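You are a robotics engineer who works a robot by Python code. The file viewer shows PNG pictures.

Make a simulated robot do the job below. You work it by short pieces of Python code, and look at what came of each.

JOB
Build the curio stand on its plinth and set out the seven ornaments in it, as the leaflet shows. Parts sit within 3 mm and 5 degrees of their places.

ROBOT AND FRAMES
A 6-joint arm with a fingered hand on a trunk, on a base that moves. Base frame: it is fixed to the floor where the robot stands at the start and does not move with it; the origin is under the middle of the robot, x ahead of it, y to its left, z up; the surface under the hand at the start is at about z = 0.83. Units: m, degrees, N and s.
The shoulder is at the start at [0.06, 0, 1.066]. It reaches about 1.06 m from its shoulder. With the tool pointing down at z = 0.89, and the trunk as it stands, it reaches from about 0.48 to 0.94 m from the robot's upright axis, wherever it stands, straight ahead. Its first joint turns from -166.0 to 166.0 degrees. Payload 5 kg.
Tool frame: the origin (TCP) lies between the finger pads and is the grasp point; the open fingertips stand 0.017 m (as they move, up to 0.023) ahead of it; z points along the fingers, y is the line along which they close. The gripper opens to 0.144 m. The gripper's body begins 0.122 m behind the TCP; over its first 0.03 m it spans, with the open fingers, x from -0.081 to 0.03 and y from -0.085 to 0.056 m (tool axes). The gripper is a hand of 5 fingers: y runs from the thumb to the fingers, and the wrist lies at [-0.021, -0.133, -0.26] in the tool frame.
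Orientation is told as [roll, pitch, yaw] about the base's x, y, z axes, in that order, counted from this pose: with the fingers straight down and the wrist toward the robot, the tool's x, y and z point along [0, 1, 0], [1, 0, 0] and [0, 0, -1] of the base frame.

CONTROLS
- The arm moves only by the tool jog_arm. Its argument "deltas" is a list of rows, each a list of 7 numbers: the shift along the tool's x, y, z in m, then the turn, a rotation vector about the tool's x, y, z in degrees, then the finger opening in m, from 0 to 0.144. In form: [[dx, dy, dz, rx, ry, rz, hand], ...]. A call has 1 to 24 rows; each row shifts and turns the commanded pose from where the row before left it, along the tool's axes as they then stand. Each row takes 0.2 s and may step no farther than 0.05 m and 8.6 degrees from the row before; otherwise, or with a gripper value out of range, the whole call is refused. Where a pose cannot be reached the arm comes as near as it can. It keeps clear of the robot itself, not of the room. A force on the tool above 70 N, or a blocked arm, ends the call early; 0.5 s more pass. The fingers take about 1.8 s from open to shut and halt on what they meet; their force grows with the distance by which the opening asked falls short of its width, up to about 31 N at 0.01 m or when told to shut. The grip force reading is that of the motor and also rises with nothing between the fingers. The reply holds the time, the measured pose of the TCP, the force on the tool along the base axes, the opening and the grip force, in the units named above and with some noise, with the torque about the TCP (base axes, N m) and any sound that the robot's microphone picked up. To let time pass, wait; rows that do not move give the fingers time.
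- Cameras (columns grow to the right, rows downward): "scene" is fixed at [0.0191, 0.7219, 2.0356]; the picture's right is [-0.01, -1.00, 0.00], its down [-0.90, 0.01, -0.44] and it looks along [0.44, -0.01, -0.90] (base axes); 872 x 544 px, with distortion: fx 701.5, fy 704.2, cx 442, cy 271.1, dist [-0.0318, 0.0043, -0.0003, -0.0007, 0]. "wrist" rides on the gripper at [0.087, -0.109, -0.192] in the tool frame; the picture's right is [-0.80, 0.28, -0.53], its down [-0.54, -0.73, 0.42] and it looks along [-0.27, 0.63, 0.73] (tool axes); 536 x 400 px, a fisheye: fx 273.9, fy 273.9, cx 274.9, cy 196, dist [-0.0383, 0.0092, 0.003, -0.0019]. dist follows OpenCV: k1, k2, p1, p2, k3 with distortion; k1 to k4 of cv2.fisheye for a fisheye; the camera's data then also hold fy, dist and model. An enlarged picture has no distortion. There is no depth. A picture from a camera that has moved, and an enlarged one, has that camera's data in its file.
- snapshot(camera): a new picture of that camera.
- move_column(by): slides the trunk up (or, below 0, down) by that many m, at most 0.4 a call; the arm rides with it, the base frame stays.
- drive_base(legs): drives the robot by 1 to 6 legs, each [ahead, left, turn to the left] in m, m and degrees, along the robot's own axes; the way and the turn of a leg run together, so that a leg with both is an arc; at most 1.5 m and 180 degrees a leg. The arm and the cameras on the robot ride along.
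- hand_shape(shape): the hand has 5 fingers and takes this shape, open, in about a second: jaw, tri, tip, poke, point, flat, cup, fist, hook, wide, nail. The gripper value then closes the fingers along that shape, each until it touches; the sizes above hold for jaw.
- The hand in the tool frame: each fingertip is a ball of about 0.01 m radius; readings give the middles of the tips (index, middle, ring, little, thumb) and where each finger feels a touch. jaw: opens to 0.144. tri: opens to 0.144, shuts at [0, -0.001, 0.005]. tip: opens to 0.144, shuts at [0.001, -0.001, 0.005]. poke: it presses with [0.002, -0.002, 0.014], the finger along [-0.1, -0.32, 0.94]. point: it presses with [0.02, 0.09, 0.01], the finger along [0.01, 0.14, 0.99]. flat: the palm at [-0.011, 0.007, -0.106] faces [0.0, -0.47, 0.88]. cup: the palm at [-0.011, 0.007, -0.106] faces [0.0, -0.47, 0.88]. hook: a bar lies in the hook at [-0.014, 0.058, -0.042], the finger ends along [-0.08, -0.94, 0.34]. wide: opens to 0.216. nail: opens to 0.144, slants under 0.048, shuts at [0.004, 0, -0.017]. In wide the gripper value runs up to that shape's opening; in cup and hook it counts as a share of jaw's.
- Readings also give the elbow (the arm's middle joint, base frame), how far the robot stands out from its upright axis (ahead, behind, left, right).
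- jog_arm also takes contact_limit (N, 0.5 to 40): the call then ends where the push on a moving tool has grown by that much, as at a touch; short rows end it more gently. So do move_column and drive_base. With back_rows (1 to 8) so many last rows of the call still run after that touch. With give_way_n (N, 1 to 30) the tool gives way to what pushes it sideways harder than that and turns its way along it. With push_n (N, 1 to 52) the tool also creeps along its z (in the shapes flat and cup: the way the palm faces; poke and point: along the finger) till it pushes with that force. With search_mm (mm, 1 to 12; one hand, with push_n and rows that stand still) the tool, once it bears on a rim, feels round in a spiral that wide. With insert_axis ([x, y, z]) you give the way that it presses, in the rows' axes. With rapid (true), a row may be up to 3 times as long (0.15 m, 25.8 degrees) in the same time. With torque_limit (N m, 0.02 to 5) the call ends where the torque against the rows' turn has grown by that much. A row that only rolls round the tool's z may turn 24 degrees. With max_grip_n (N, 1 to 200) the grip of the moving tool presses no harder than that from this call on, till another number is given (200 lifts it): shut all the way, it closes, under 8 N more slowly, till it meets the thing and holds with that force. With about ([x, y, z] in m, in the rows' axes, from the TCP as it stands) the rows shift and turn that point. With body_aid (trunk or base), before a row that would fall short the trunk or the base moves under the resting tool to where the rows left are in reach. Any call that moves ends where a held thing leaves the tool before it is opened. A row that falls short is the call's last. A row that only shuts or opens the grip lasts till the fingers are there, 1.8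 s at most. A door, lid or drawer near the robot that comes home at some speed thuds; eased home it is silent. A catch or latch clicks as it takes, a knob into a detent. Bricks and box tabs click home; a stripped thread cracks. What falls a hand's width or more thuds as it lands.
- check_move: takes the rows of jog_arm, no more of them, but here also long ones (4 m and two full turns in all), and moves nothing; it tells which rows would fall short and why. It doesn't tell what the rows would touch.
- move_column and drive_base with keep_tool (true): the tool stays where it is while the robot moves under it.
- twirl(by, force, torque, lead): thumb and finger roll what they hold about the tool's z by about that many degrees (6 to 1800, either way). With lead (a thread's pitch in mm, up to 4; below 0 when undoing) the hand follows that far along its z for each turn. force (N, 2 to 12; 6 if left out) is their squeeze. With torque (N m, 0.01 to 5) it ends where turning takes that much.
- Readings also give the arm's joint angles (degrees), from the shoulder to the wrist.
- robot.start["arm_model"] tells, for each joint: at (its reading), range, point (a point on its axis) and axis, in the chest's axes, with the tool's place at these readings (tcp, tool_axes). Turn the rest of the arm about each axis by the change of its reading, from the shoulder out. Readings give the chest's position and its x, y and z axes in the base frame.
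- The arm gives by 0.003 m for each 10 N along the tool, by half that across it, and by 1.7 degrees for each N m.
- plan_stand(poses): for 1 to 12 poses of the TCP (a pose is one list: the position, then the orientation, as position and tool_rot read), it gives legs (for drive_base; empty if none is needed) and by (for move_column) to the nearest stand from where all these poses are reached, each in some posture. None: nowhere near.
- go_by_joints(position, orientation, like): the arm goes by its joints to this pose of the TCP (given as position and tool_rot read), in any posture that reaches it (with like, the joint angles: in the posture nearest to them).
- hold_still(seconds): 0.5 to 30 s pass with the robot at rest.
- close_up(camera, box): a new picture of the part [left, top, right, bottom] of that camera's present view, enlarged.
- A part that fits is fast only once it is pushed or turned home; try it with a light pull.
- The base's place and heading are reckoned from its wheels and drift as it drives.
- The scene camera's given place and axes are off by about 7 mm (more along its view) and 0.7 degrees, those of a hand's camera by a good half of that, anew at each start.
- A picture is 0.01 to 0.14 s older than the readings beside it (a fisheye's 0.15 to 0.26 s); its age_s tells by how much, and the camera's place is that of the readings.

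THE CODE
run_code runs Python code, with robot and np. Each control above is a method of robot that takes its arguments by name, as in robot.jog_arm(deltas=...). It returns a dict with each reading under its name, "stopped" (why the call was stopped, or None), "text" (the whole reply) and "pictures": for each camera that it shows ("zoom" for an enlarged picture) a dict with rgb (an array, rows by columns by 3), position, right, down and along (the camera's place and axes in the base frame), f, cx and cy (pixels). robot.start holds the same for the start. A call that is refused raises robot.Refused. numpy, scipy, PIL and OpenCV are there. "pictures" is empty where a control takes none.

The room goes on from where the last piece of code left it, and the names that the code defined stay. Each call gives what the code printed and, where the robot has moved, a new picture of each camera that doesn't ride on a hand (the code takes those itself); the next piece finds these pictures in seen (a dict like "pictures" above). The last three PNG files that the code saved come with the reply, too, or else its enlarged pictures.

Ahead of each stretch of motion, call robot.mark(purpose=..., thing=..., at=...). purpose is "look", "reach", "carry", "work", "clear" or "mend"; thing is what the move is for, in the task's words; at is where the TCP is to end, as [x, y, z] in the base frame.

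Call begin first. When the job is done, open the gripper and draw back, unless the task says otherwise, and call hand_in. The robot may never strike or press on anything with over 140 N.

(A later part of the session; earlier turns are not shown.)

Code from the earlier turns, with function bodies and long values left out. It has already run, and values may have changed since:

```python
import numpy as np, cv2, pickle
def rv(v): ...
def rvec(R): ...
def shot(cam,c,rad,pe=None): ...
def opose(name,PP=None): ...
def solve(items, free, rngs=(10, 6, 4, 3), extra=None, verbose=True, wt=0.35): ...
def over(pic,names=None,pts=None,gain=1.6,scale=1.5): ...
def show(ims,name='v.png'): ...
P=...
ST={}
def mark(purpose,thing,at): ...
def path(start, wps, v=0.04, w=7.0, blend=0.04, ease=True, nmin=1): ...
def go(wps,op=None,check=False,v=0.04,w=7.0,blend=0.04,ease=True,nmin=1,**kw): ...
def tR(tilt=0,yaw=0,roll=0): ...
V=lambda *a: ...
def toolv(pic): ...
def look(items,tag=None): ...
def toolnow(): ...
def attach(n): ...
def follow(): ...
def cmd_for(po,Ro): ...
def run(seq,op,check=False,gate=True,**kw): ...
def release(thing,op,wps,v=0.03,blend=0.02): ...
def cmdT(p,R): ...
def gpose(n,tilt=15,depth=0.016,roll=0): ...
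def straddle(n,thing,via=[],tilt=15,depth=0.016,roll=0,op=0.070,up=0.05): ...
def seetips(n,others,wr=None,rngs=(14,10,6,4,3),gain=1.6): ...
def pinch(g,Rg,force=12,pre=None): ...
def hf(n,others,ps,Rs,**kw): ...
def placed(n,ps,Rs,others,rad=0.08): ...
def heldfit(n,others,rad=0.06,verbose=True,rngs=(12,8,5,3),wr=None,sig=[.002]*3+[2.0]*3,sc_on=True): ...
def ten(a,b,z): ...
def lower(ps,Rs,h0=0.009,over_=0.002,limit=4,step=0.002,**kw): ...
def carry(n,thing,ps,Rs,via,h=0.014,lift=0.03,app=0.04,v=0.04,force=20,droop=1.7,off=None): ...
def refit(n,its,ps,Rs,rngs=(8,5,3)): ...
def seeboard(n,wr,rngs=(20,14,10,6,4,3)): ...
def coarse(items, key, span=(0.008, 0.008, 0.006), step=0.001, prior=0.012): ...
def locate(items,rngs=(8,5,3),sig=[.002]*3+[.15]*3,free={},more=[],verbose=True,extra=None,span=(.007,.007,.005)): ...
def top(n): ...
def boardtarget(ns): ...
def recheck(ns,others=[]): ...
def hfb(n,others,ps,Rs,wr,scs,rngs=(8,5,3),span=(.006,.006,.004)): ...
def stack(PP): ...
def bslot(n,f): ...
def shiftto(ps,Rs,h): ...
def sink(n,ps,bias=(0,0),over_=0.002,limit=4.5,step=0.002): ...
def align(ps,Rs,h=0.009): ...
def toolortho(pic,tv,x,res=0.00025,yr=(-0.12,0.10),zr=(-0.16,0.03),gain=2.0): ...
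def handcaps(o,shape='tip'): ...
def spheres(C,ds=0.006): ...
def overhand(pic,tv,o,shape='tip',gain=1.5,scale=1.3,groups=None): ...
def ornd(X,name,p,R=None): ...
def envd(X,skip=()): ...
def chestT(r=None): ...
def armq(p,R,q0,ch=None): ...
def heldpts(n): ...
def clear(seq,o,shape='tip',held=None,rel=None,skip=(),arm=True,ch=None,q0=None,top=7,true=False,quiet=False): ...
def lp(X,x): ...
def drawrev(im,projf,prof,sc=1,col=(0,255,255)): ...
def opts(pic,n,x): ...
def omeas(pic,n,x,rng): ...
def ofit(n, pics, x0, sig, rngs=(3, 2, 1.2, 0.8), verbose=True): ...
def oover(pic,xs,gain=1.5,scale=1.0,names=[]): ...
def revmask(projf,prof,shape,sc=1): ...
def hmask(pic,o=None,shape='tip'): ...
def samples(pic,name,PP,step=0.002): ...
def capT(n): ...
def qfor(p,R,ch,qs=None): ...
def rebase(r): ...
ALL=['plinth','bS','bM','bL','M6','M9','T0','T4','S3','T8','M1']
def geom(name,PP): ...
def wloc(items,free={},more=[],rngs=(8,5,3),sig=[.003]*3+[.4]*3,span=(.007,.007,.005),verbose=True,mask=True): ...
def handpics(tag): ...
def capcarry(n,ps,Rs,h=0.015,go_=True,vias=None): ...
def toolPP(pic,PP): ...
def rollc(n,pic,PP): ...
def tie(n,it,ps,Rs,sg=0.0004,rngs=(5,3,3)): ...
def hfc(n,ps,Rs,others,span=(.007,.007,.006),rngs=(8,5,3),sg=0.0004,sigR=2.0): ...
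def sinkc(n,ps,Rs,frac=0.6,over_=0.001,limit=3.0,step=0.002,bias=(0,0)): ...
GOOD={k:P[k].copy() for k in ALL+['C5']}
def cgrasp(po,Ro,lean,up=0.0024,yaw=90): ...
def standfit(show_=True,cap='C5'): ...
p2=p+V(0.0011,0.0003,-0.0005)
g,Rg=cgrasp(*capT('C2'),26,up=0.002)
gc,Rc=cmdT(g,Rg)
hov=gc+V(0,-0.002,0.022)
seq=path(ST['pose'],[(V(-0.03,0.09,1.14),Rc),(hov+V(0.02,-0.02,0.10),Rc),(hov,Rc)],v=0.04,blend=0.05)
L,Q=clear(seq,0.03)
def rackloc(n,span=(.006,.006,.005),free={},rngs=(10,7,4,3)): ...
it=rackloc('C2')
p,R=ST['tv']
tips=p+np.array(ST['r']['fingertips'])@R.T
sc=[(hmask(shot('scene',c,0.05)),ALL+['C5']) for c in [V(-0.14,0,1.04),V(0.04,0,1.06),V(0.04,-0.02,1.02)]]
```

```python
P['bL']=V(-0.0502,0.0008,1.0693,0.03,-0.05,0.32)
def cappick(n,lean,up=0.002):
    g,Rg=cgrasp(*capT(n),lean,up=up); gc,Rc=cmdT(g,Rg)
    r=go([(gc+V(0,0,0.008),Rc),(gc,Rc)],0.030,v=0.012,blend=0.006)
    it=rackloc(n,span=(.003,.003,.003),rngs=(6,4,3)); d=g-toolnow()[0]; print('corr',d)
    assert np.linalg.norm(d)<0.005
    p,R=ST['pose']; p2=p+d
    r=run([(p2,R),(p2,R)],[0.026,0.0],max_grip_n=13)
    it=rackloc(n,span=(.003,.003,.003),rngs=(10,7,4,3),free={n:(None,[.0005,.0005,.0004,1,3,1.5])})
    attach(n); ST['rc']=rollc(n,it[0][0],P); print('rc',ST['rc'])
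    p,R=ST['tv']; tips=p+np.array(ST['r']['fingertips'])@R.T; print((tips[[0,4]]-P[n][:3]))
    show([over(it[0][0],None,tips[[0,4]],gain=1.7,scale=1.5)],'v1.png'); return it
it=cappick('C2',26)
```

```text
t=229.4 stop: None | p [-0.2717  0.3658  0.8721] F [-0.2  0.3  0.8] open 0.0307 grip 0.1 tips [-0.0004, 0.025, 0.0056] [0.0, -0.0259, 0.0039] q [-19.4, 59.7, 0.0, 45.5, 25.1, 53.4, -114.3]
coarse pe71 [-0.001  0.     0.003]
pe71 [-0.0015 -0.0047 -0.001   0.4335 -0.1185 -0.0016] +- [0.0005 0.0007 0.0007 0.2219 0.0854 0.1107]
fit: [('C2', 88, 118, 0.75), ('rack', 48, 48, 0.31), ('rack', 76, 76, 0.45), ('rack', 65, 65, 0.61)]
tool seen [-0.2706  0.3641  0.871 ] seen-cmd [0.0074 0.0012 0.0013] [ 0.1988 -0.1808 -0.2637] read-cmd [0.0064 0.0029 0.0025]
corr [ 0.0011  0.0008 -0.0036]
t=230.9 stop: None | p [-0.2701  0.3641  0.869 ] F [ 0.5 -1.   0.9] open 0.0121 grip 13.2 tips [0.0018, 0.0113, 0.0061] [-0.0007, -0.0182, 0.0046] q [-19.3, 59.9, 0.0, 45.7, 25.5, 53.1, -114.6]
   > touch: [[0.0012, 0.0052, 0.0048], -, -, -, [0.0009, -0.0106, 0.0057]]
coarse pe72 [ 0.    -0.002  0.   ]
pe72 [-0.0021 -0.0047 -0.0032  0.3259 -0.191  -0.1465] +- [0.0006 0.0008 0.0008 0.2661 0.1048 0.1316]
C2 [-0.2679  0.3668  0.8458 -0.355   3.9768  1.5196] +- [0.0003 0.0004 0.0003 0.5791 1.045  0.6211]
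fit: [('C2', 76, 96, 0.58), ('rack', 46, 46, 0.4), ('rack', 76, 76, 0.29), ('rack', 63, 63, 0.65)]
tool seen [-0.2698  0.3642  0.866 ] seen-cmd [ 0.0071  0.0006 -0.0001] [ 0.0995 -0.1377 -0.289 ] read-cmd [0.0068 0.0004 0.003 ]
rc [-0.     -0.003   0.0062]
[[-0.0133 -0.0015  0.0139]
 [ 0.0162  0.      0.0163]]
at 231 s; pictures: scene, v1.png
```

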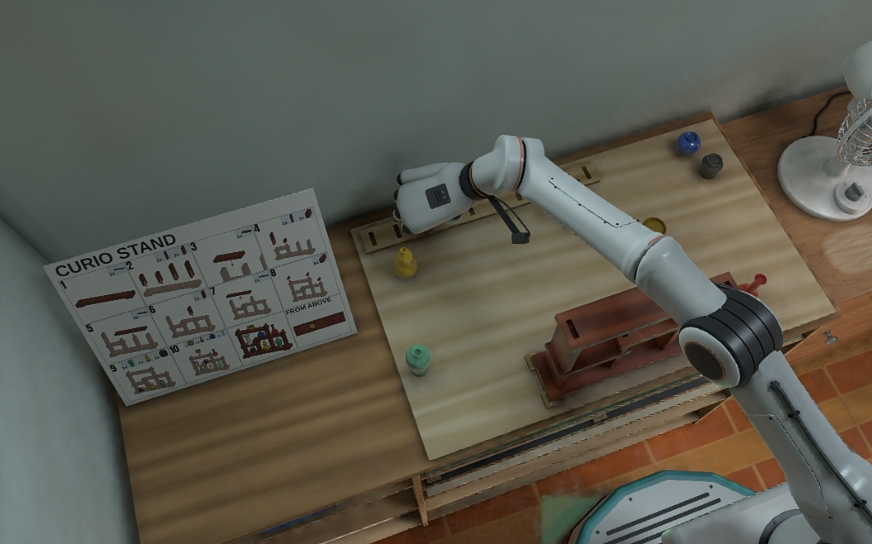

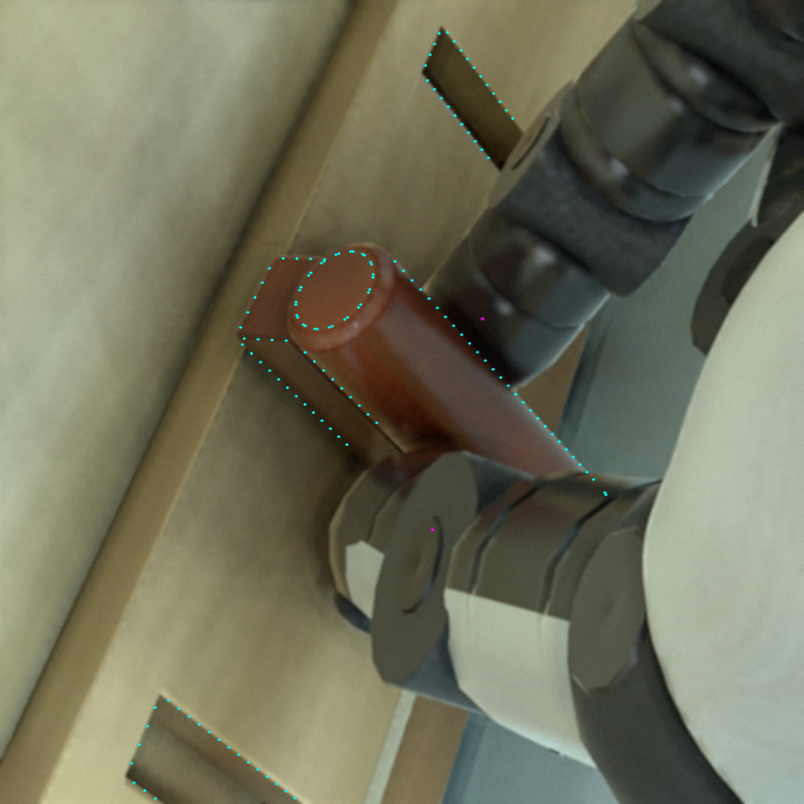

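```python
ps,Rs=bslot('bL',-1); print(ps)
Rt=rv([0,1.5,0])@Rs
attach('C2'); ST['off']=V(0.0085,-0.0012,0.001); ST['offR']=V(-0.2,0,-0.1); follow()
capcarry('C2',ps,Rt,h=0.016,go_=False)
```

```text
[-0.1507  0.0002  1.0692]
CLEAR mm: held/rack 6@0, held/bL 9@16, held/mat 15@0, held/T8 17@16, thumb/rack 18@0, index/rack 18@0, index/bL 21@16 | rows 17
   q min [ -24.  -17.   46.   13.   53. -115.    0.] max [ -19.3   58.7  117.7   25.4   59.3 -102.5    0. ] end [ -24.  -17.  118.   16.   54. -104.    0.]
19 every row is in reach
fingertips at the last pose, as now bent (base frame): [[0.388, 0.538, 1.102], [0.372, 0.518, 1.177], [0.388, 0.519, 1.197], [0.398, 0.522, 1.213], [0.398, 0.51, 1.105]]
at 231 s; pictures: scene
```

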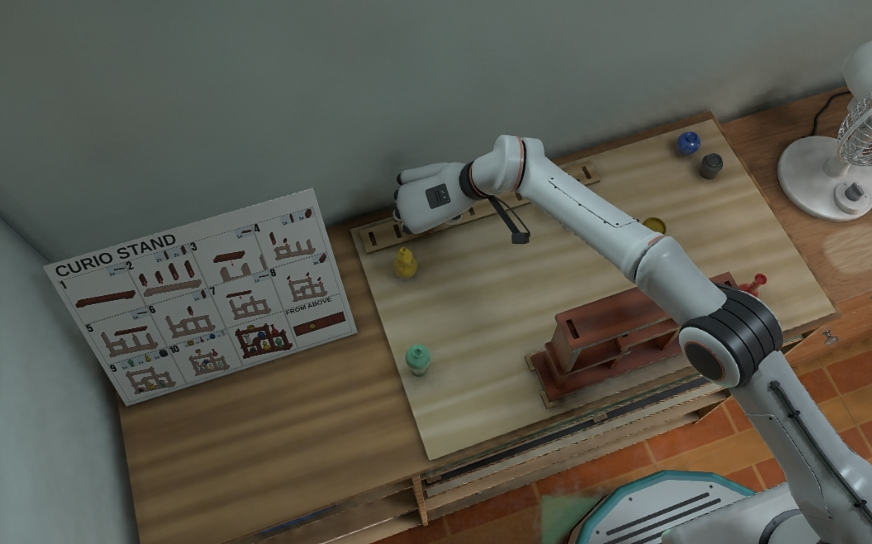

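```python
r=capcarry('C2',ps,Rt,h=0.016)
def hfc(n,ps,Rs,others,views,span=(.007,.007,.006),rngs=(8,5,3),sg=0.0004,sigR=2.0):
    follow(); po,Ro=opose(n)
    k,it=look([(po+V(0,-0.012,0.002),0.04,[n]+others)]+[(c,rad,others) for c,rad in views])
    s1=hmask(shot('scene',po+V(0,-0.018,0.003),0.03),o=0.0)
    m0=P[k].copy(); c0_=P[n].copy()
    for p,_ in it: hmask(p)
    b=coarse([(p,[x for x in ns if x!=n]) for p,ns in it],k,span); P[n]=P[n].copy(); P[n][:3]+=b
    for p,_ in it: p['hand']=(p['hand'][0],toolv(p))
    pic=it[0][0]
    solve(it,{k:(m0,[.003]*3+[.4]*3),n:(c0_,[.005]*3+[sigR]*3)},rngs=rngs,extra=lambda PP:(rollc(n,pic,PP)-ST['rc'])/sg)
    p,R=toolv(pic); ST['off']=p-ST['pose'][0]; ST['offR']=rvec(R@ST['pose'][1].T); ST['tv']=(p,R); attach(n)
    po,Ro=opose(n); print('OFFSET',(po-ps)@Rs,rvec(Rs.T@Ro),'tenon tip',(po+Ro@V(0,0,-0.0065)-ps)@Rs,'rc',rollc(n,pic,P),'off',ST['off'],ST['offR'])
    s1.pop('hand'); show([over(it[0][0],gain=1.7,scale=1.6),over(s1,gain=1.7,scale=1.2)],'v1.png'); return it,s1
VL=[(ps+V(0.07,-0.015,-0.01),0.06),(ps+V(0.04,-0.02,-0.13),0.08)]; OL=['bL','T8','bS','S3','bM','M6','M9','plinth']
it,s1=hfc('C2',ps,Rs,OL,VL)
```

```text
CLEAR mm: held/rack 6@0, held/bL 9@16, held/mat 15@0, held/T8 17@16, thumb/rack 18@0, index/rack 18@0, index/bL 21@16 | rows 17
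   q min [ -24.  -17.   46.   13.   53. -115.    0.] max [ -19.3   58.7  117.7   25.4   59.3 -102.5    0. ] end [ -24.  -17.  118.   16.   54. -104.    0.]
t=235.8 stop: None | p [-0.1545  0.0024  1.1078] F [-0.5 -0.2 -0.5] open 0.0102 grip 13.5 tips [0.0031, 0.0117, 0.0055] [-0.0007, -0.0182, 0.0046] q [-23.3, -15.7, 0.0, 116.4, 16.3, 54.6, -104.6]
   > touch: [[0.0007, 0.0044, 0.0049], -, -, -, [0.0014, -0.0097, 0.0049]]
coarse pe73 [0.    0.001 0.003]
pe73 [ 0.0009 -0.0065  0.      0.1227  0.1577  0.2214] +- [0.0004 0.0003 0.0002 0.0537 0.0523 0.0808]
C2 [-0.1501  0.0007  1.0878  0.4576  0.8974  0.3751] +- [0.0003 0.0005 0.0004 0.6722 0.83   0.5533]
fit: (18, 0.5662973991754923)
OFFSET [0.0006 0.0004 0.0185] [0.4303 0.9463 0.0547] tenon tip [0.0005 0.0005 0.012 ] rc [ 0.     -0.0029  0.0061] off [ 0.0091 -0.0009  0.0035] [-0.0866  0.2557  0.5319]
at 236 s; pictures: scene, v1.png
```

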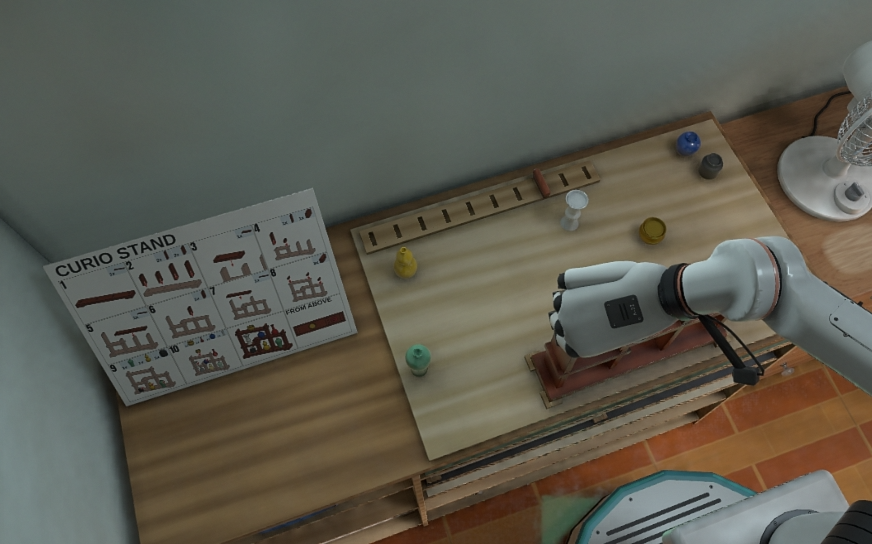

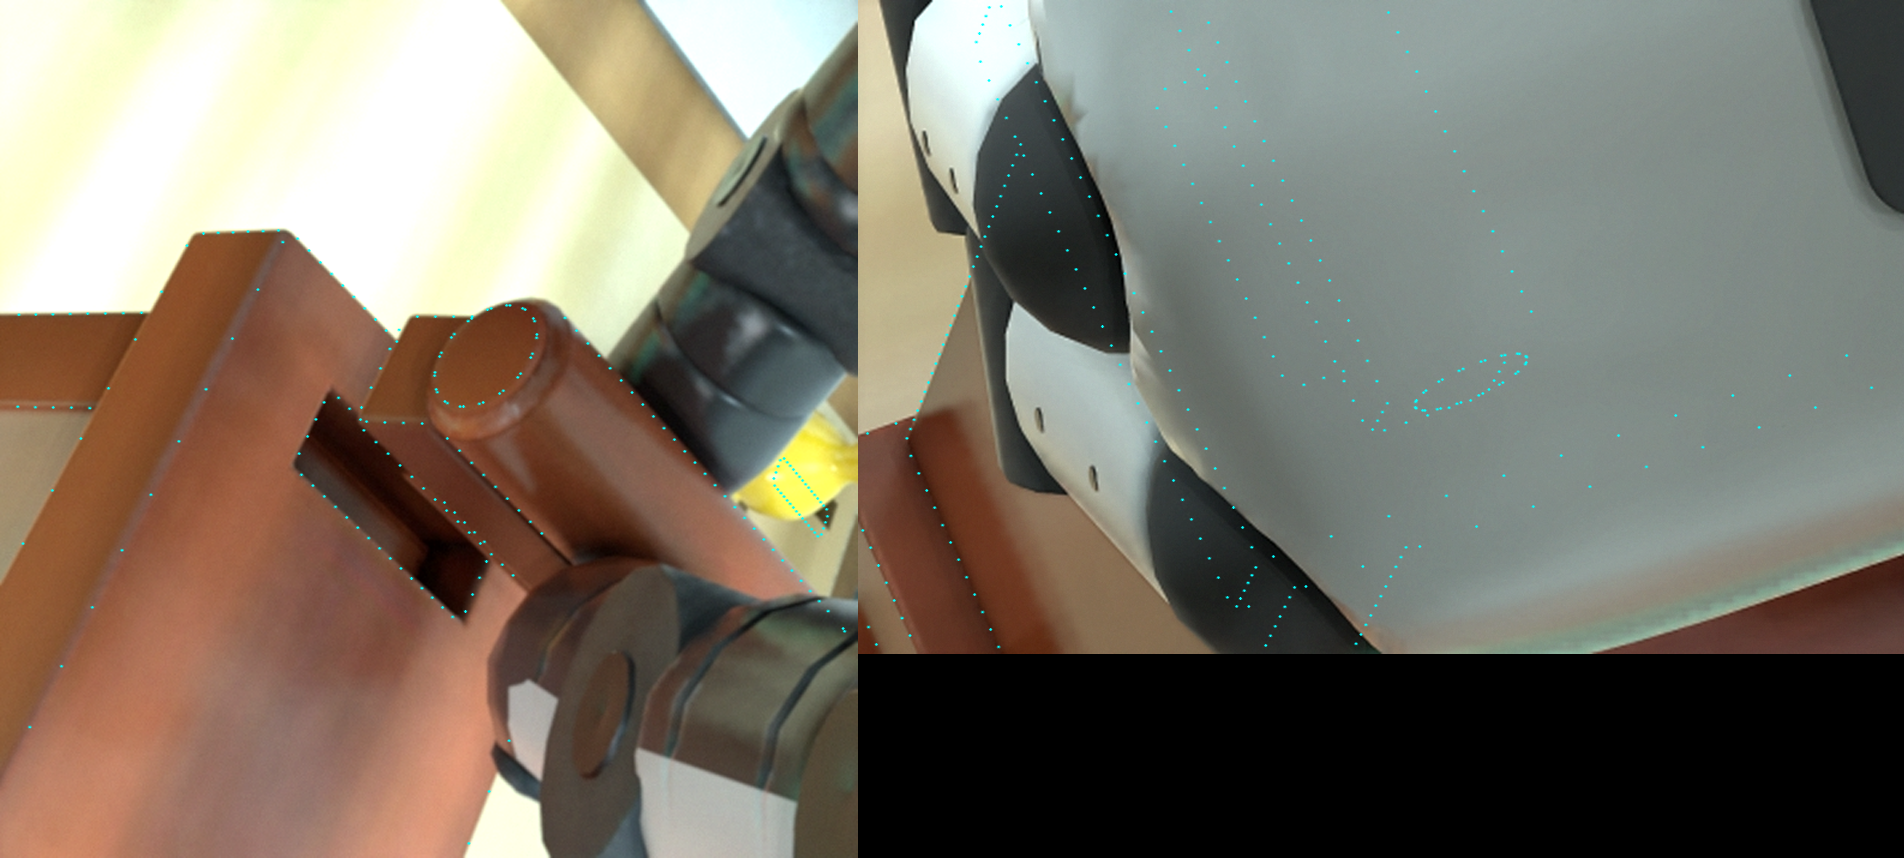

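```python
def capseat(n,ps,Rs,others,views,tilt=1.0,hend=0.0015):
    Rt=rv([0,tilt,0])@Rs
    r=align(ps,Rt,0.009)
    it,s1=hfc(n,ps,Rs,others,views,span=(.003,.003,.003))
    po,Ro=opose(n); d=ps-(po+Ro@V(0,0,-0.004)+V(0,0,0.004)); print('d',d)
    assert abs(d[0])<0.002 and abs(d[1])<0.002
    p,R=ST['pose']; dz=d[2]+hend; N=int(np.ceil(abs(dz)/0.002))
    r=run([(p+V(d[0],d[1],dz*(i+1)/N),R) for i in range(N)],ST['op'],contact_limit=2.5)
    return hfc(n,ps,Rs,others,views,span=(.003,.003,.003))
it,s1=capseat('C2',ps,Rs,OL,VL)
```

```text
t=236.5 stop: None | p [-0.1538  0.0023  1.0994] F [-0.2  0.9 -1.2] open 0.0102 grip 12.6 tips [0.0031, 0.0117, 0.0055] [-0.0007, -0.0182, 0.0046] q [-23.3, -15.4, 0.0, 117.2, 17.1, 53.5, -104.4]
   > touch: [[0.0008, 0.0053, 0.005], -, -, -, [0.0008, -0.0099, 0.0051]]
coarse pe74 [0.    0.    0.002]
pe74 [ 0.0009 -0.0067  0.0019  0.2563  0.173   0.4822] +- [0.0004 0.0003 0.0002 0.0541 0.0537 0.0841]
C2 [-0.1505  0.0005  1.0805  0.0789  1.177   0.1594] +- [0.0003 0.0004 0.0004 0.615  0.8976 0.5498]
fit: (18, 0.5352928123917366)
OFFSET [0.0002 0.0002 0.0113] [ 0.0522  1.2268 -0.1609] tenon tip [0.0001 0.0002 0.0048] rc [ 0.     -0.0028  0.006 ] off [ 0.0094 -0.0006  0.0057] [-0.0978  0.352   0.2025]
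d [-0.0001 -0.0002 -0.0113]
t=238.2 stop: stopped in row 5: the force on the tool changed by as much as was asked; the commanded pose now lies on the row's line, as far along as the tool got | p [-0.1554  0.0011  1.091 ] F [1.1 0.1 0.4] open 0.0102 grip 13.2 tips [0.0007, 0.0126, 0.0051] [-0.0007, -0.0182, 0.0046] q [-23.5, -15.3, 0.0, 118.3, 17.9, 52.2, -104.6]
   > touch: [[0.0014, 0.0049, 0.0047], -, -, -, [0.0006, -0.0102, 0.0048]]
   > stopped in row 5: the force on the tool changed by as much as was asked; the commanded pose now lies on the row's line, as far along as the tool got
coarse pe75 [ 0.    -0.001 -0.002]
pe75 [ 0.0009 -0.0051 -0.0002  0.225   0.2371  0.3506] +- [0.0004 0.0003 0.0002 0.0563 0.0568 0.0878]
C2 [-0.1512 -0.0006  1.0701 -0.1629  1.7927  0.3793] +- [0.0003 0.0004 0.0004 0.6433 0.8958 0.5922]
fit: (18, 0.5995298933925096)
OFFSET [-0.0005 -0.0009  0.0009] [-0.1877  1.8433  0.059 ] tenon tip [-0.0007 -0.0009 -0.0056] rc [-0.0002 -0.0028  0.0059] off [ 0.0096 -0.0014  0.0027] [-0.0765  0.313   0.2192]
at 238 s; pictures: scene, v1.png
```

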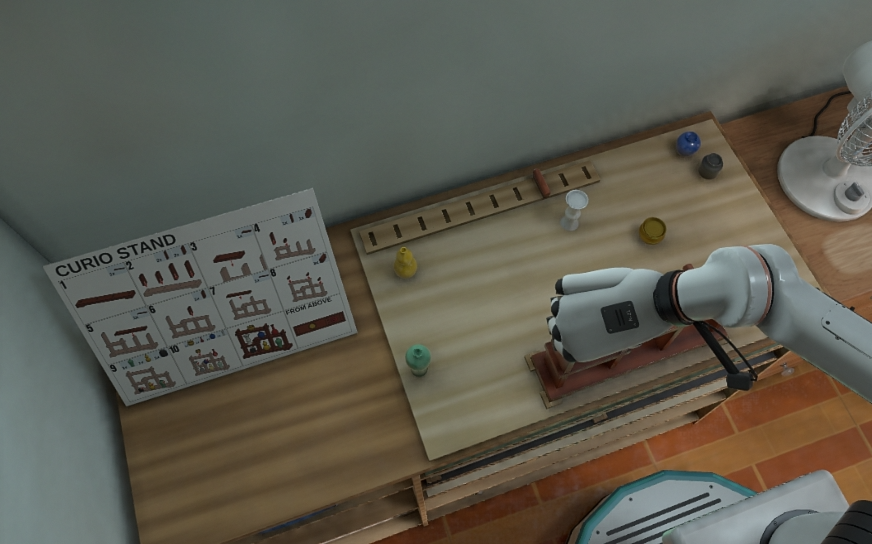

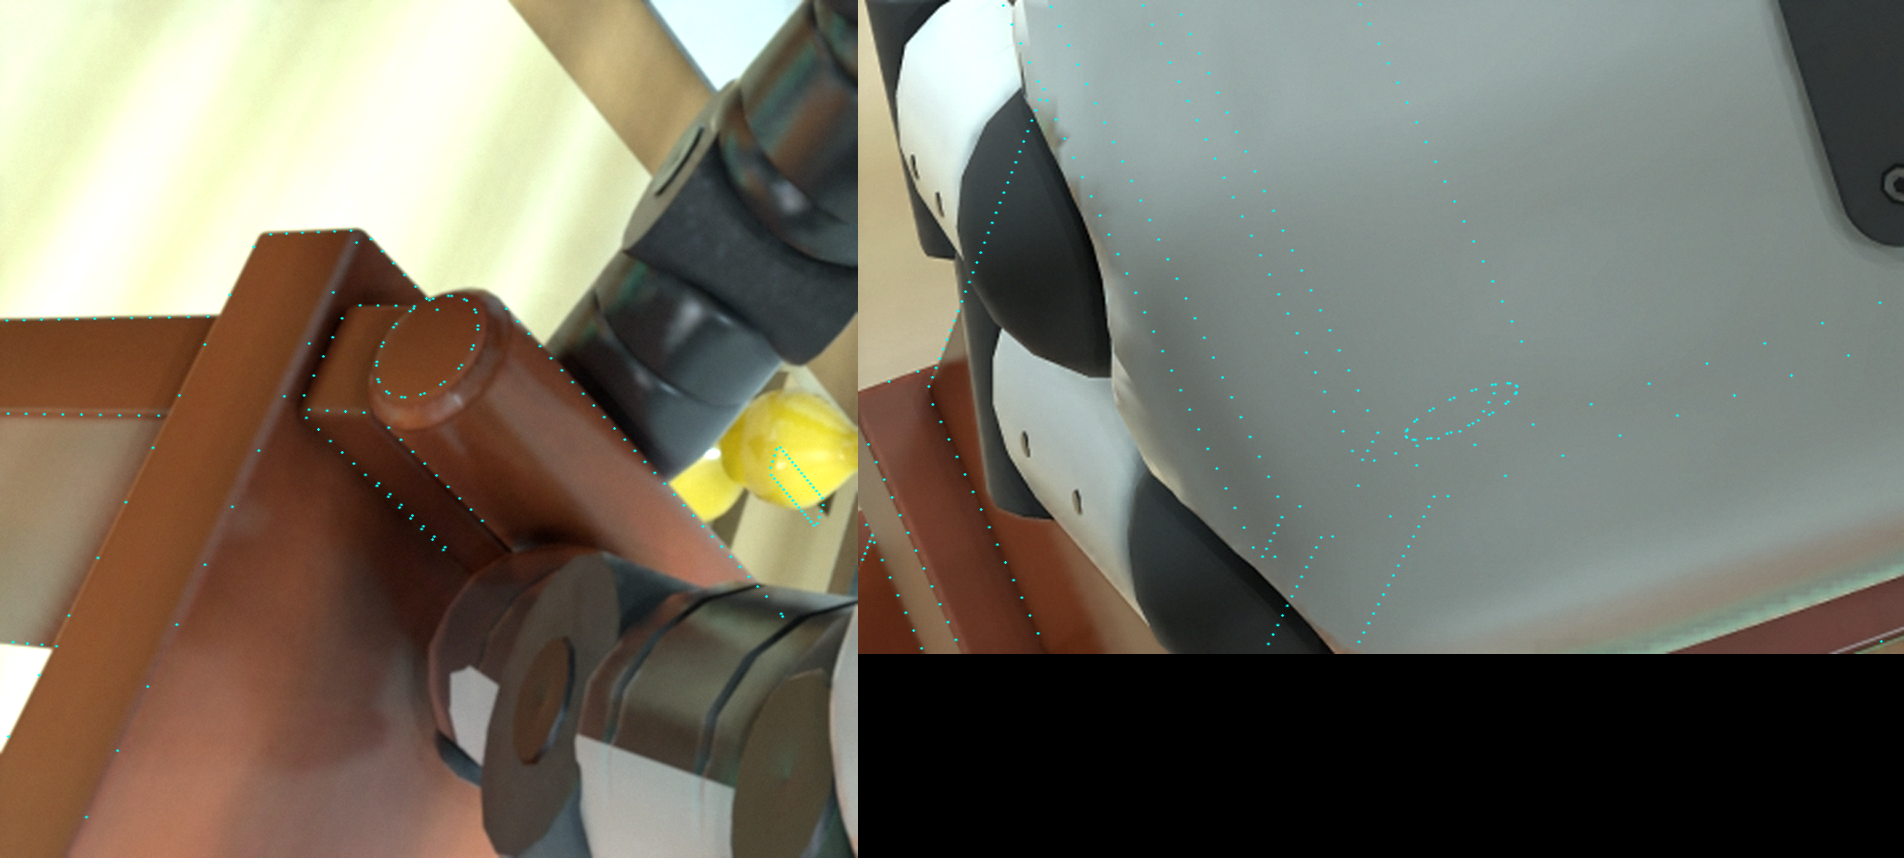

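```python
def caprel(up=0.0025):
    p,R=ST['pose']; p2=p+V(0,0.0003,up); mark('clear','scroll cap',p2+V(0,0,0.04)+ST['off'])
    seq=[(p2,R),(p2,R),(p2,R)]+path((p2,R),[(p2+V(0,0,0.04),R)],v=0.025); ST['held']=None
    return run(seq,[0.0,0.0]+[0.028]*(len(seq)-2))
r=caprel()
P['C2']=np.r_[ps+V(0,0,0.0008),rvec(Rs)]; GOOD['C2']=np.r_[ps,rvec(Rs)]
sc=[(hmask(shot('scene',c,0.05)),ALL) for c in [V(-0.15,-0.02,1.0),V(0.04,-0.02,1.02)]]
it=wloc([(ps+V(0,-0.01,0),0.045,['C2']+OL)]+[(c,rad,OL) for c,rad in VL],free={'bL':(None,[.002,.001,.001,.3,.3,.3]),'C2':(None,[.001,.001,.001,1,2,2])},more=sc,span=(.003,.003,.004))
for k in ['bL','C2']: print(k,P[k]-GOOD[k])
show([over(it[0][0],gain=1.6,scale=1.4),over(sc[1][0],gain=1.6,scale=1.1)],'v1.png')
```

```text
t=240.7 stop: None | p [-0.1561  0.0006  1.1345] F [ 0.2 -0.4  0.7] open 0.028 grip 0.1 tips [0.0, 0.0245, 0.0054] [-0.0001, -0.0261, 0.0038] q [-23.3, -15.8, 0.0, 112.8, 13.4, 58.5, -102.6]
coarse pe76 [ 0.    -0.001 -0.001]
pe76 [ 0.0008 -0.0077 -0.0021  0.0798  0.0639  0.1949] +- [0.0005 0.0005 0.0005 0.0903 0.0602 0.0967]
bL [-0.0503  0.0009  1.0697  0.015  -0.0083  0.383 ] +- [0.0002 0.0004 0.0005 0.2144 0.2238 0.1791]
C2 [-0.1507 -0.0001  1.0699  0.427  -0.6168 -0.2375] +- [0.0004 0.0006 0.0008 0.5862 0.6829 0.3611]
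fit: (33, 0.4661786407227611)
tool seen [-0.154  -0.0032  1.1305] seen-cmd [ 0.0094 -0.0015  0.0009] [-0.2093  0.3187  0.0675] read-cmd [0.0072 0.0023 0.0048]
bL [-0.0003  0.0002  0.0007 -0.      0.047   0.0245]
C2 [-0.     -0.0003  0.0007  0.397  -0.5668 -0.5575]
at 241 s; pictures: scene, v1.png
```

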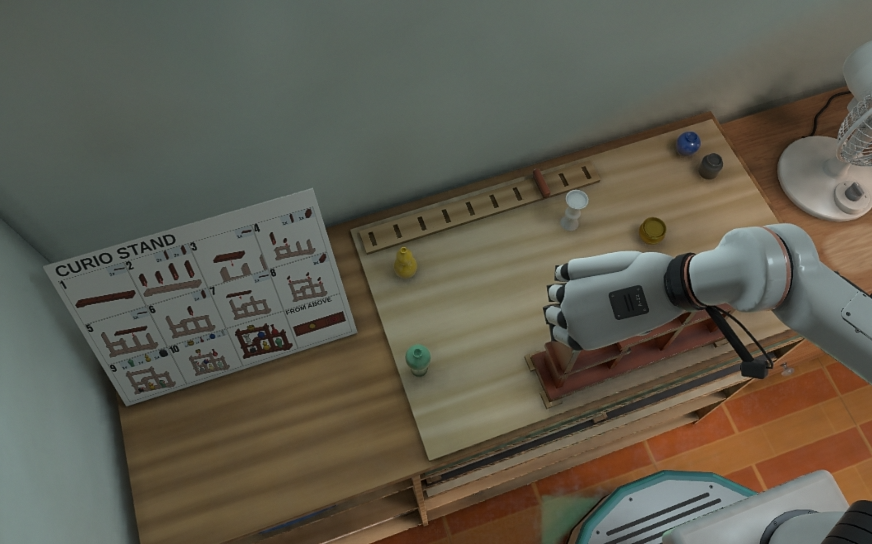

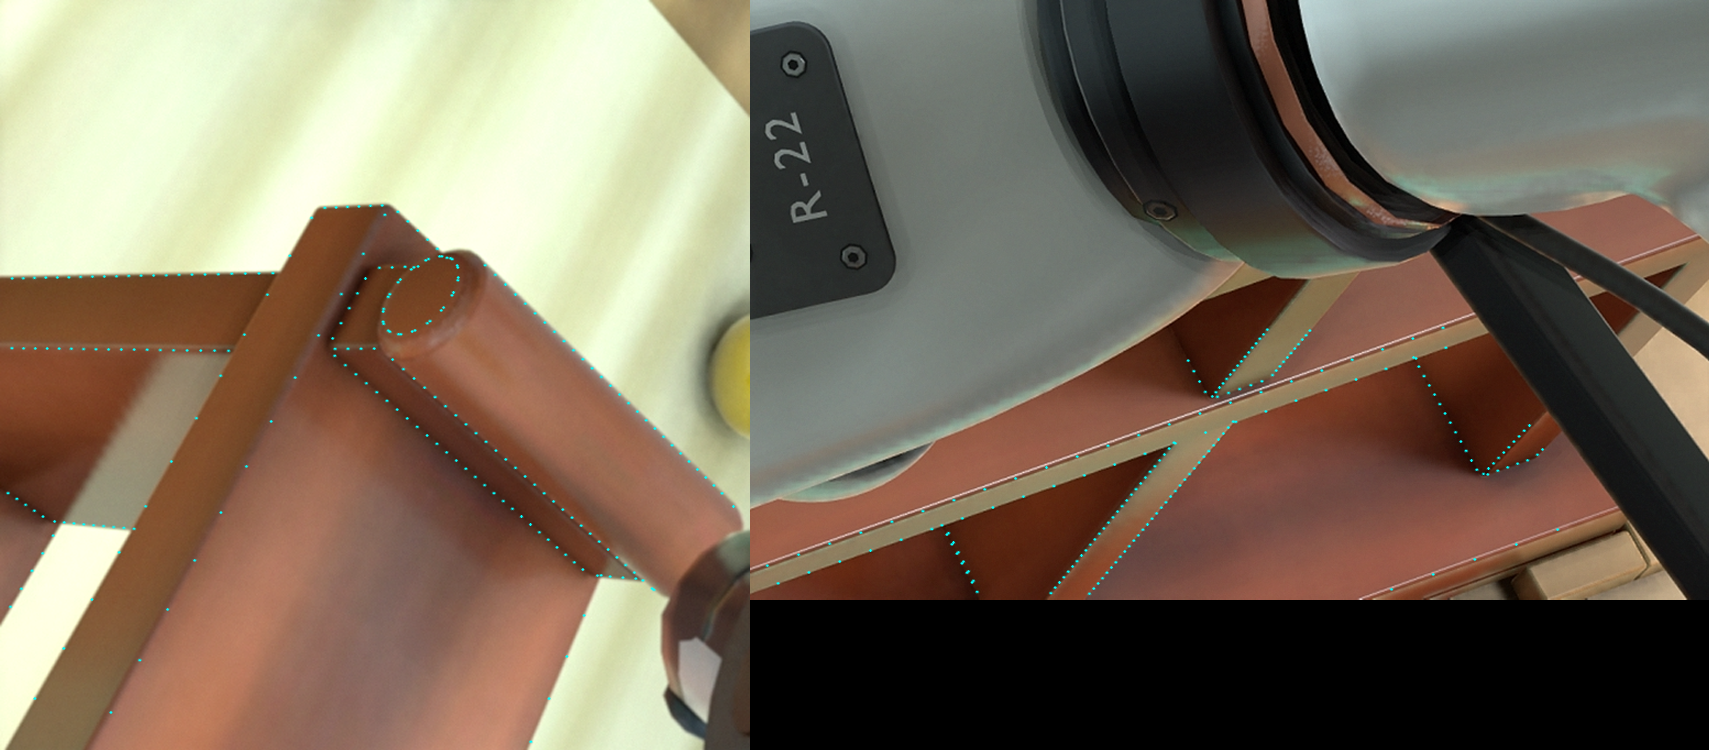

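```python
P['bL'][2]=1.0695
ST['off']=V(0.008,0.0,-0.0012); ST['offR']=V(0.1,0.0,-0.15)
g,Rg=cgrasp(*capT('C7'),20,up=0.003); gc,Rc=cmdT(g,Rg); hov=gc+V(0,-0.002,0.022)
seq=path(ST['pose'],[(V(-0.12,0.10,1.14),Rc),(hov+V(-0.01,-0.01,0.10),Rc),(hov,Rc)],v=0.04,blend=0.05)
L,Q=clear(seq,0.03); assert L[0][1][0]>0.012
mark('reach','scroll cap',g); r=run(seq,0.030)
it=rackloc('C7')
p,R=ST['tv']; tips=p+np.array(ST['r']['fingertips'])@R.T; print((tips[[0,4]]-P['C7'][:3]))
show([over(a,gain=1.5,scale=1.2) for a,_ in it],'v1.png')
```

```text
CLEAR mm: thumb/C7 17@15, index/C7 19@15, index/C2 27@1, thumb/rack 29@15, index/rack 30@15, thumb/C2 31@0, ring/wall 34@15 | rows 16
   q min [ -22.  -15.   49.   15.   59. -135.    0.] max [   0.7   54.7  112.4   22.2   80.5 -104.7    0. ] end [   1.   55.   51.   22.   74. -135.    0.]
t=244.8 stop: None | p [-0.021   0.3674  0.8954] F [-0.7  0.5  0.5] open 0.0294 grip 0.1 tips [0.0011, 0.025, 0.0063] [0.0006, -0.0264, 0.0034] q [0.7, 54.8, 0.0, 49.7, 21.4, 75.1, -134.3]
coarse pe77 [0.    0.001 0.002]
pe77 [-0.0008 -0.0049 -0.0025  0.3158 -0.0458  0.0196] +- [0.0004 0.0007 0.0006 0.207  0.0819 0.0836]
fit: [('C7', 80, 116, 0.96), ('rack', 60, 60, 0.38), ('rack', 76, 76, 0.46), ('rack', 100, 100, 0.54)]
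tool seen [-0.0176  0.3658  0.8921] seen-cmd [0.0085 0.0013 0.0004] [ 0.073  -0.0315 -0.0245] read-cmd [0.0051 0.0029 0.0037]
[[-0.026  -0.0009  0.04  ]
 [ 0.0254 -0.0011  0.043 ]]
at 245 s; pictures: scene, v1.png
```

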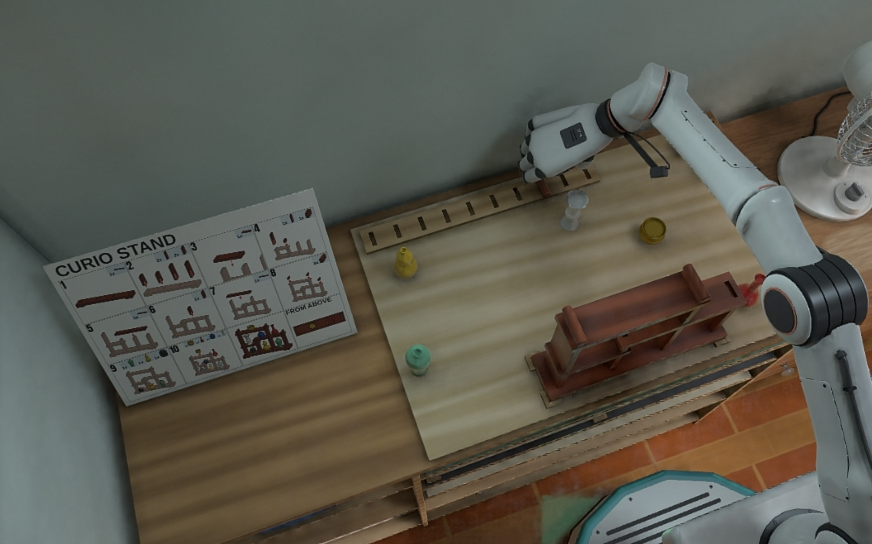

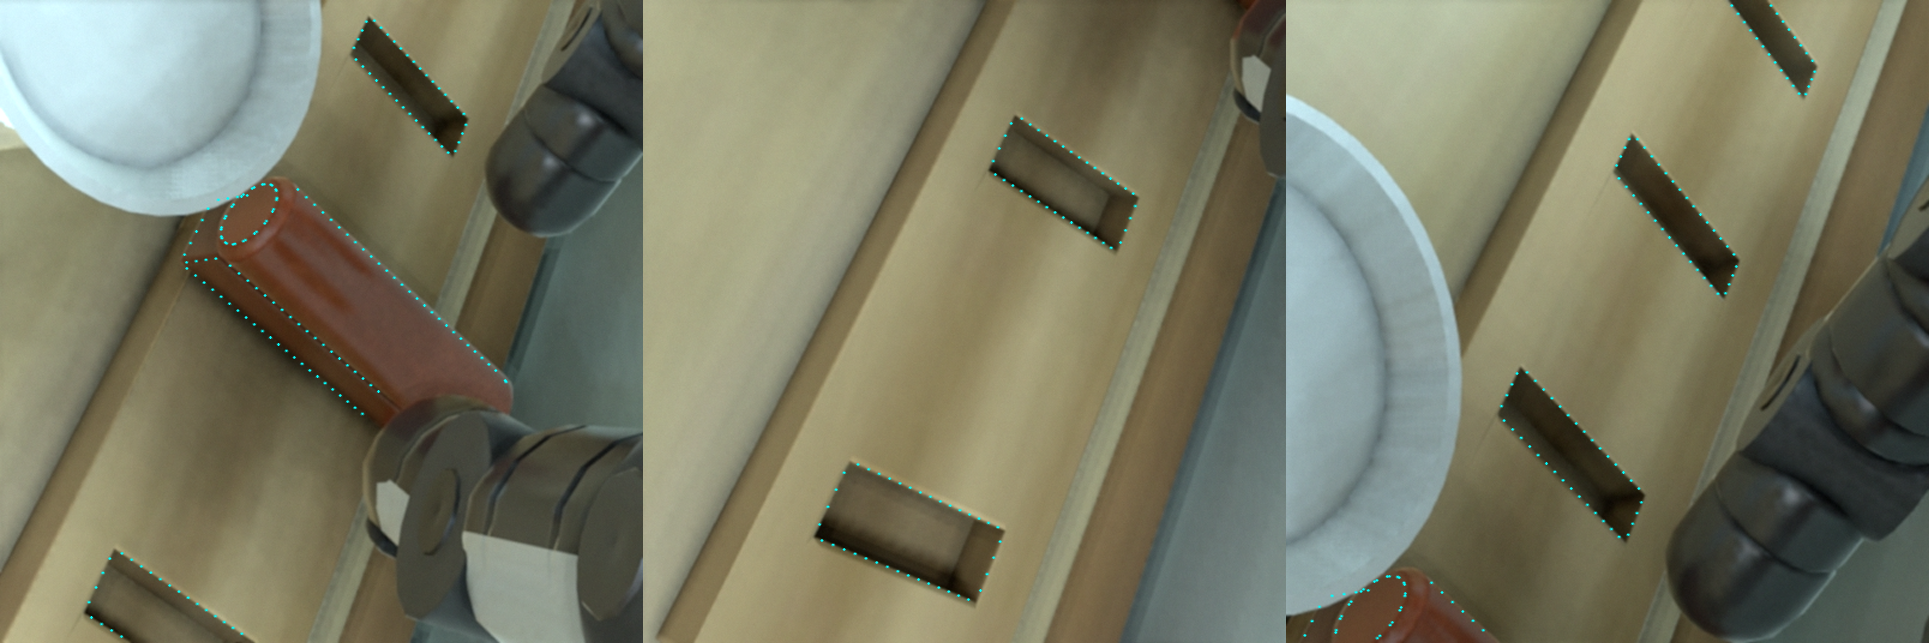

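```python
def cgrasp(po,Ro,lean,up=0.0024,yaw=90):
    R=rv([0,0,rvec(Ro)[2]])@tR(0,yaw,-lean)
    return po+Ro@V(0,0,P['cap'][0])+V(0,0,up)-R@V(0.0006,-0.0024,0.0052),R
it=cappick('C7',20,up=0.003)
ps,Rs=bslot('bM',1); print(ps)
attach('C7'); ST['off']=V(0.0092,-0.0018,0.0025); ST['offR']=V(-0.25,0.1,0.0); follow()
ph,Rh=cmd_for(ps+V(0,0,0.016),Rs)
vias=[(V(0.08,0.27,1.02),Rh),(V(0.145,0.09,1.075),Rh)]
capcarry('C7',ps,Rs,h=0.016,go_=False,vias=vias)
```

```text
t=246.2 stop: None | p [-0.0199  0.3681  0.871 ] F [-0.5  0.1 -0.3] open 0.0294 grip 0.0 tips [0.0011, 0.025, 0.0063] [0.0006, -0.0264, 0.0034] q [0.6, 55.9, 0.0, 51.2, 23.0, 72.9, -135.4]
coarse pe78 [ 0.001 -0.002  0.001]
pe78 [ 0.0003 -0.0058 -0.002   0.4782 -0.1042 -0.0204] +- [0.0004 0.0008 0.0006 0.231  0.0745 0.0986]
fit: [('C7', 70, 106, 0.74), ('rack', 36, 47, 0.2), ('rack', 76, 76, 0.44), ('rack', 69, 80, 0.54)]
tool seen [-0.0181  0.3655  0.8685] seen-cmd [0.0093 0.0004 0.0004] [ 0.0665 -0.0195  0.0934] read-cmd [0.0075 0.0029 0.0029]
corr [-0.0008  0.0009 -0.    ]
t=247.7 stop: None | p [-0.0203  0.3692  0.8716] F [0.  0.1 0.4] open 0.0131 grip 13.1 tips [0.0012, 0.0126, 0.0045] [-0.0005, -0.016, 0.0026] q [0.5, 56.2, 0.0, 50.7, 22.9, 73.0, -135.2]
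   > touch: [[0.0018, 0.006, 0.0055], -, -, -, [0.0014, -0.0083, 0.0059]]
coarse pe79 [0.    0.    0.001]
pe79 [-0.     -0.0046 -0.0033  0.2649 -0.0975 -0.0382] +- [0.0005 0.0009 0.0008 0.2733 0.0949 0.1054]
C7 [-0.0166  0.3677  0.8458  0.2409 -0.2505  1.0507] +- [0.0003 0.0004 0.0003 0.6038 1.0055 0.5745]
fit: [('C7', 67, 99, 0.28), ('rack', 38, 48, 0.32), ('rack', 76, 76, 0.33), ('rack', 76, 86, 0.59)]
tool seen [-0.0191  0.3667  0.869 ] seen-cmd [0.0091 0.0007 0.0009] [ 0.0392 -0.0882  0.0318] read-cmd [0.008  0.0031 0.0036]
rc [ 0.0021 -0.0025  0.0084]
[[-0.0152 -0.0006  0.0186]
 [ 0.0134  0.0004  0.021 ]]
[0.1515 0.0022 0.985 ]
CLEAR mm: held/rack 7@0, held/bM 9@16, index/bL 16@16, held/mat 16@0, held/T4 17@16, held/white 20@4, thumb/rack 21@0 | rows 17
   q min [   1.   -7.   51.   15.   73. -164.    0.] max [  26.7   54.5  119.4   23.1   92.2 -133.8    0. ] end [  27.   -7.  119.   18.   88. -164.    0.]
19 every row is in reach
fingertips at the last pose, as now bent (base frame): [[0.49, 0.255, 1.021], [0.483, 0.233, 1.096], [0.501, 0.234, 1.114], [0.513, 0.237, 1.129], [0.499, 0.228, 1.023]]
at 248 s; pictures: scene, v1.png
```

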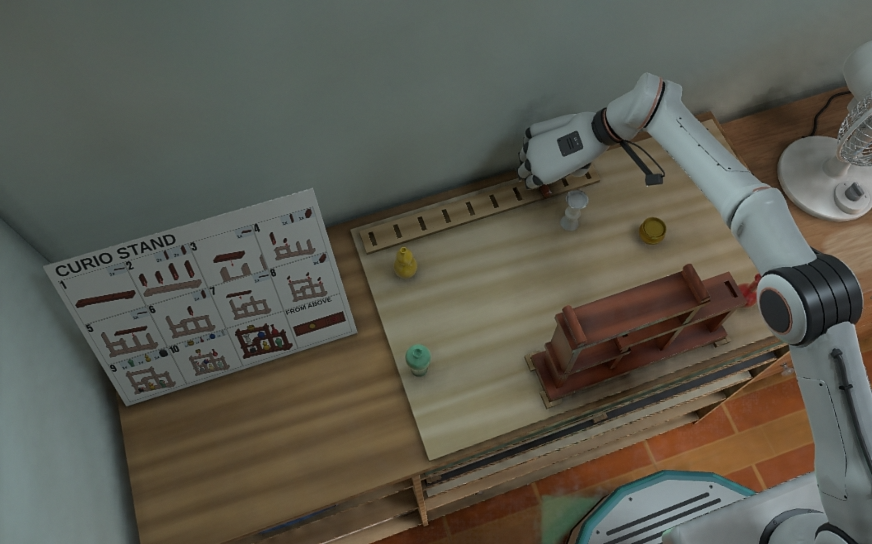

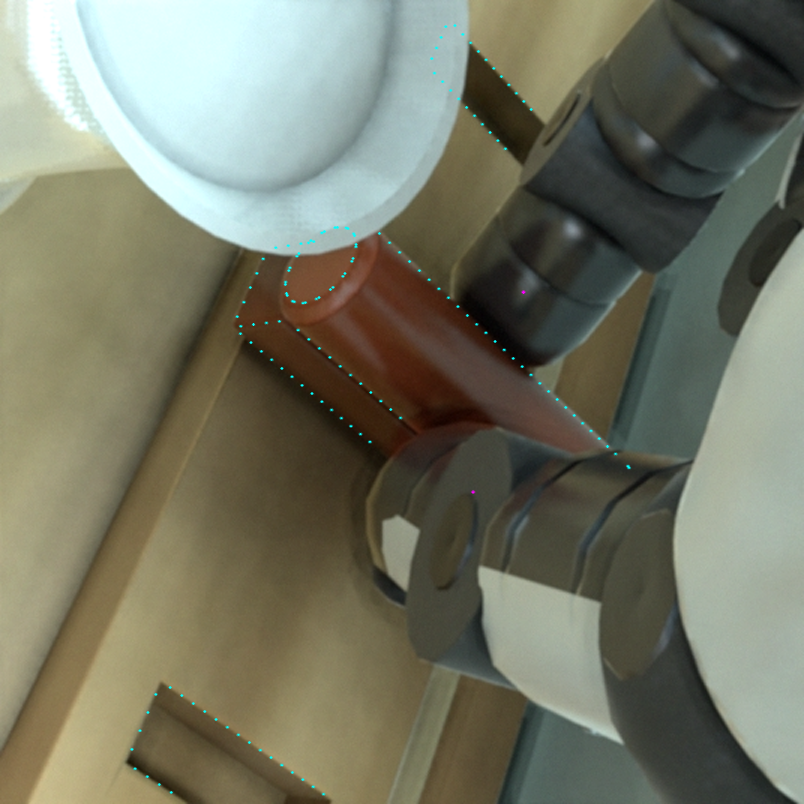

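```python
r=capcarry('C7',ps,Rs,h=0.016,vias=vias)
VR=[(ps+V(-0.08,-0.01,0.02),0.06),(ps+V(-0.01,-0.02,-0.09),0.07)]; OR=['bM','T4','M1','T0','plinth','bL']
it,s1=hfc('C7',ps,Rs,OR,VR)
```

```text
CLEAR mm: held/rack 7@0, held/bM 9@16, index/bL 16@16, held/mat 16@0, held/T4 17@16, held/white 20@4, thumb/rack 21@0 | rows 17
   q min [   1.   -7.   51.   15.   73. -164.    0.] max [  26.7   54.5  119.4   23.1   92.2 -133.8    0. ] end [  27.   -7.  119.   18.   88. -164.    0.]
t=251.9 stop: None | p [0.1483 0.0038 1.0284] F [ 0.3 -0.  -1. ] open 0.0098 grip 13.4 tips [0.0012, 0.0126, 0.0045] [0.0009, -0.0161, 0.0043] q [26.1, -6.3, 0.0, 118.5, 17.3, 88.2, -162.8]
   > touch: [[0.0022, 0.0071, 0.0072], -, -, -, [0.0017, -0.008, 0.0071]]
coarse pe80 [0.001 0.001 0.004]
pe80 [ 0.002  -0.0057  0.0017  0.1781  0.1358 -0.0394] +- [0.0002 0.0003 0.0003 0.0617 0.0412 0.0582]
C7 [ 0.1527  0.0026  1.0051  0.6253 -1.1119 -1.3582] +- [0.0003 0.0004 0.0004 0.685  0.8123 0.5311]
fit: (13, 0.7174430899864456)
OFFSET [0.0012 0.0003 0.0201] [ 0.6781 -1.1146 -1.5969] tenon tip [0.0013 0.0004 0.0136] rc [ 0.0024 -0.0024  0.0084] off [ 0.0102 -0.0014  0.0068] [-0.0345  0.0953 -0.0872]
at 252 s; pictures: scene, v1.png
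```

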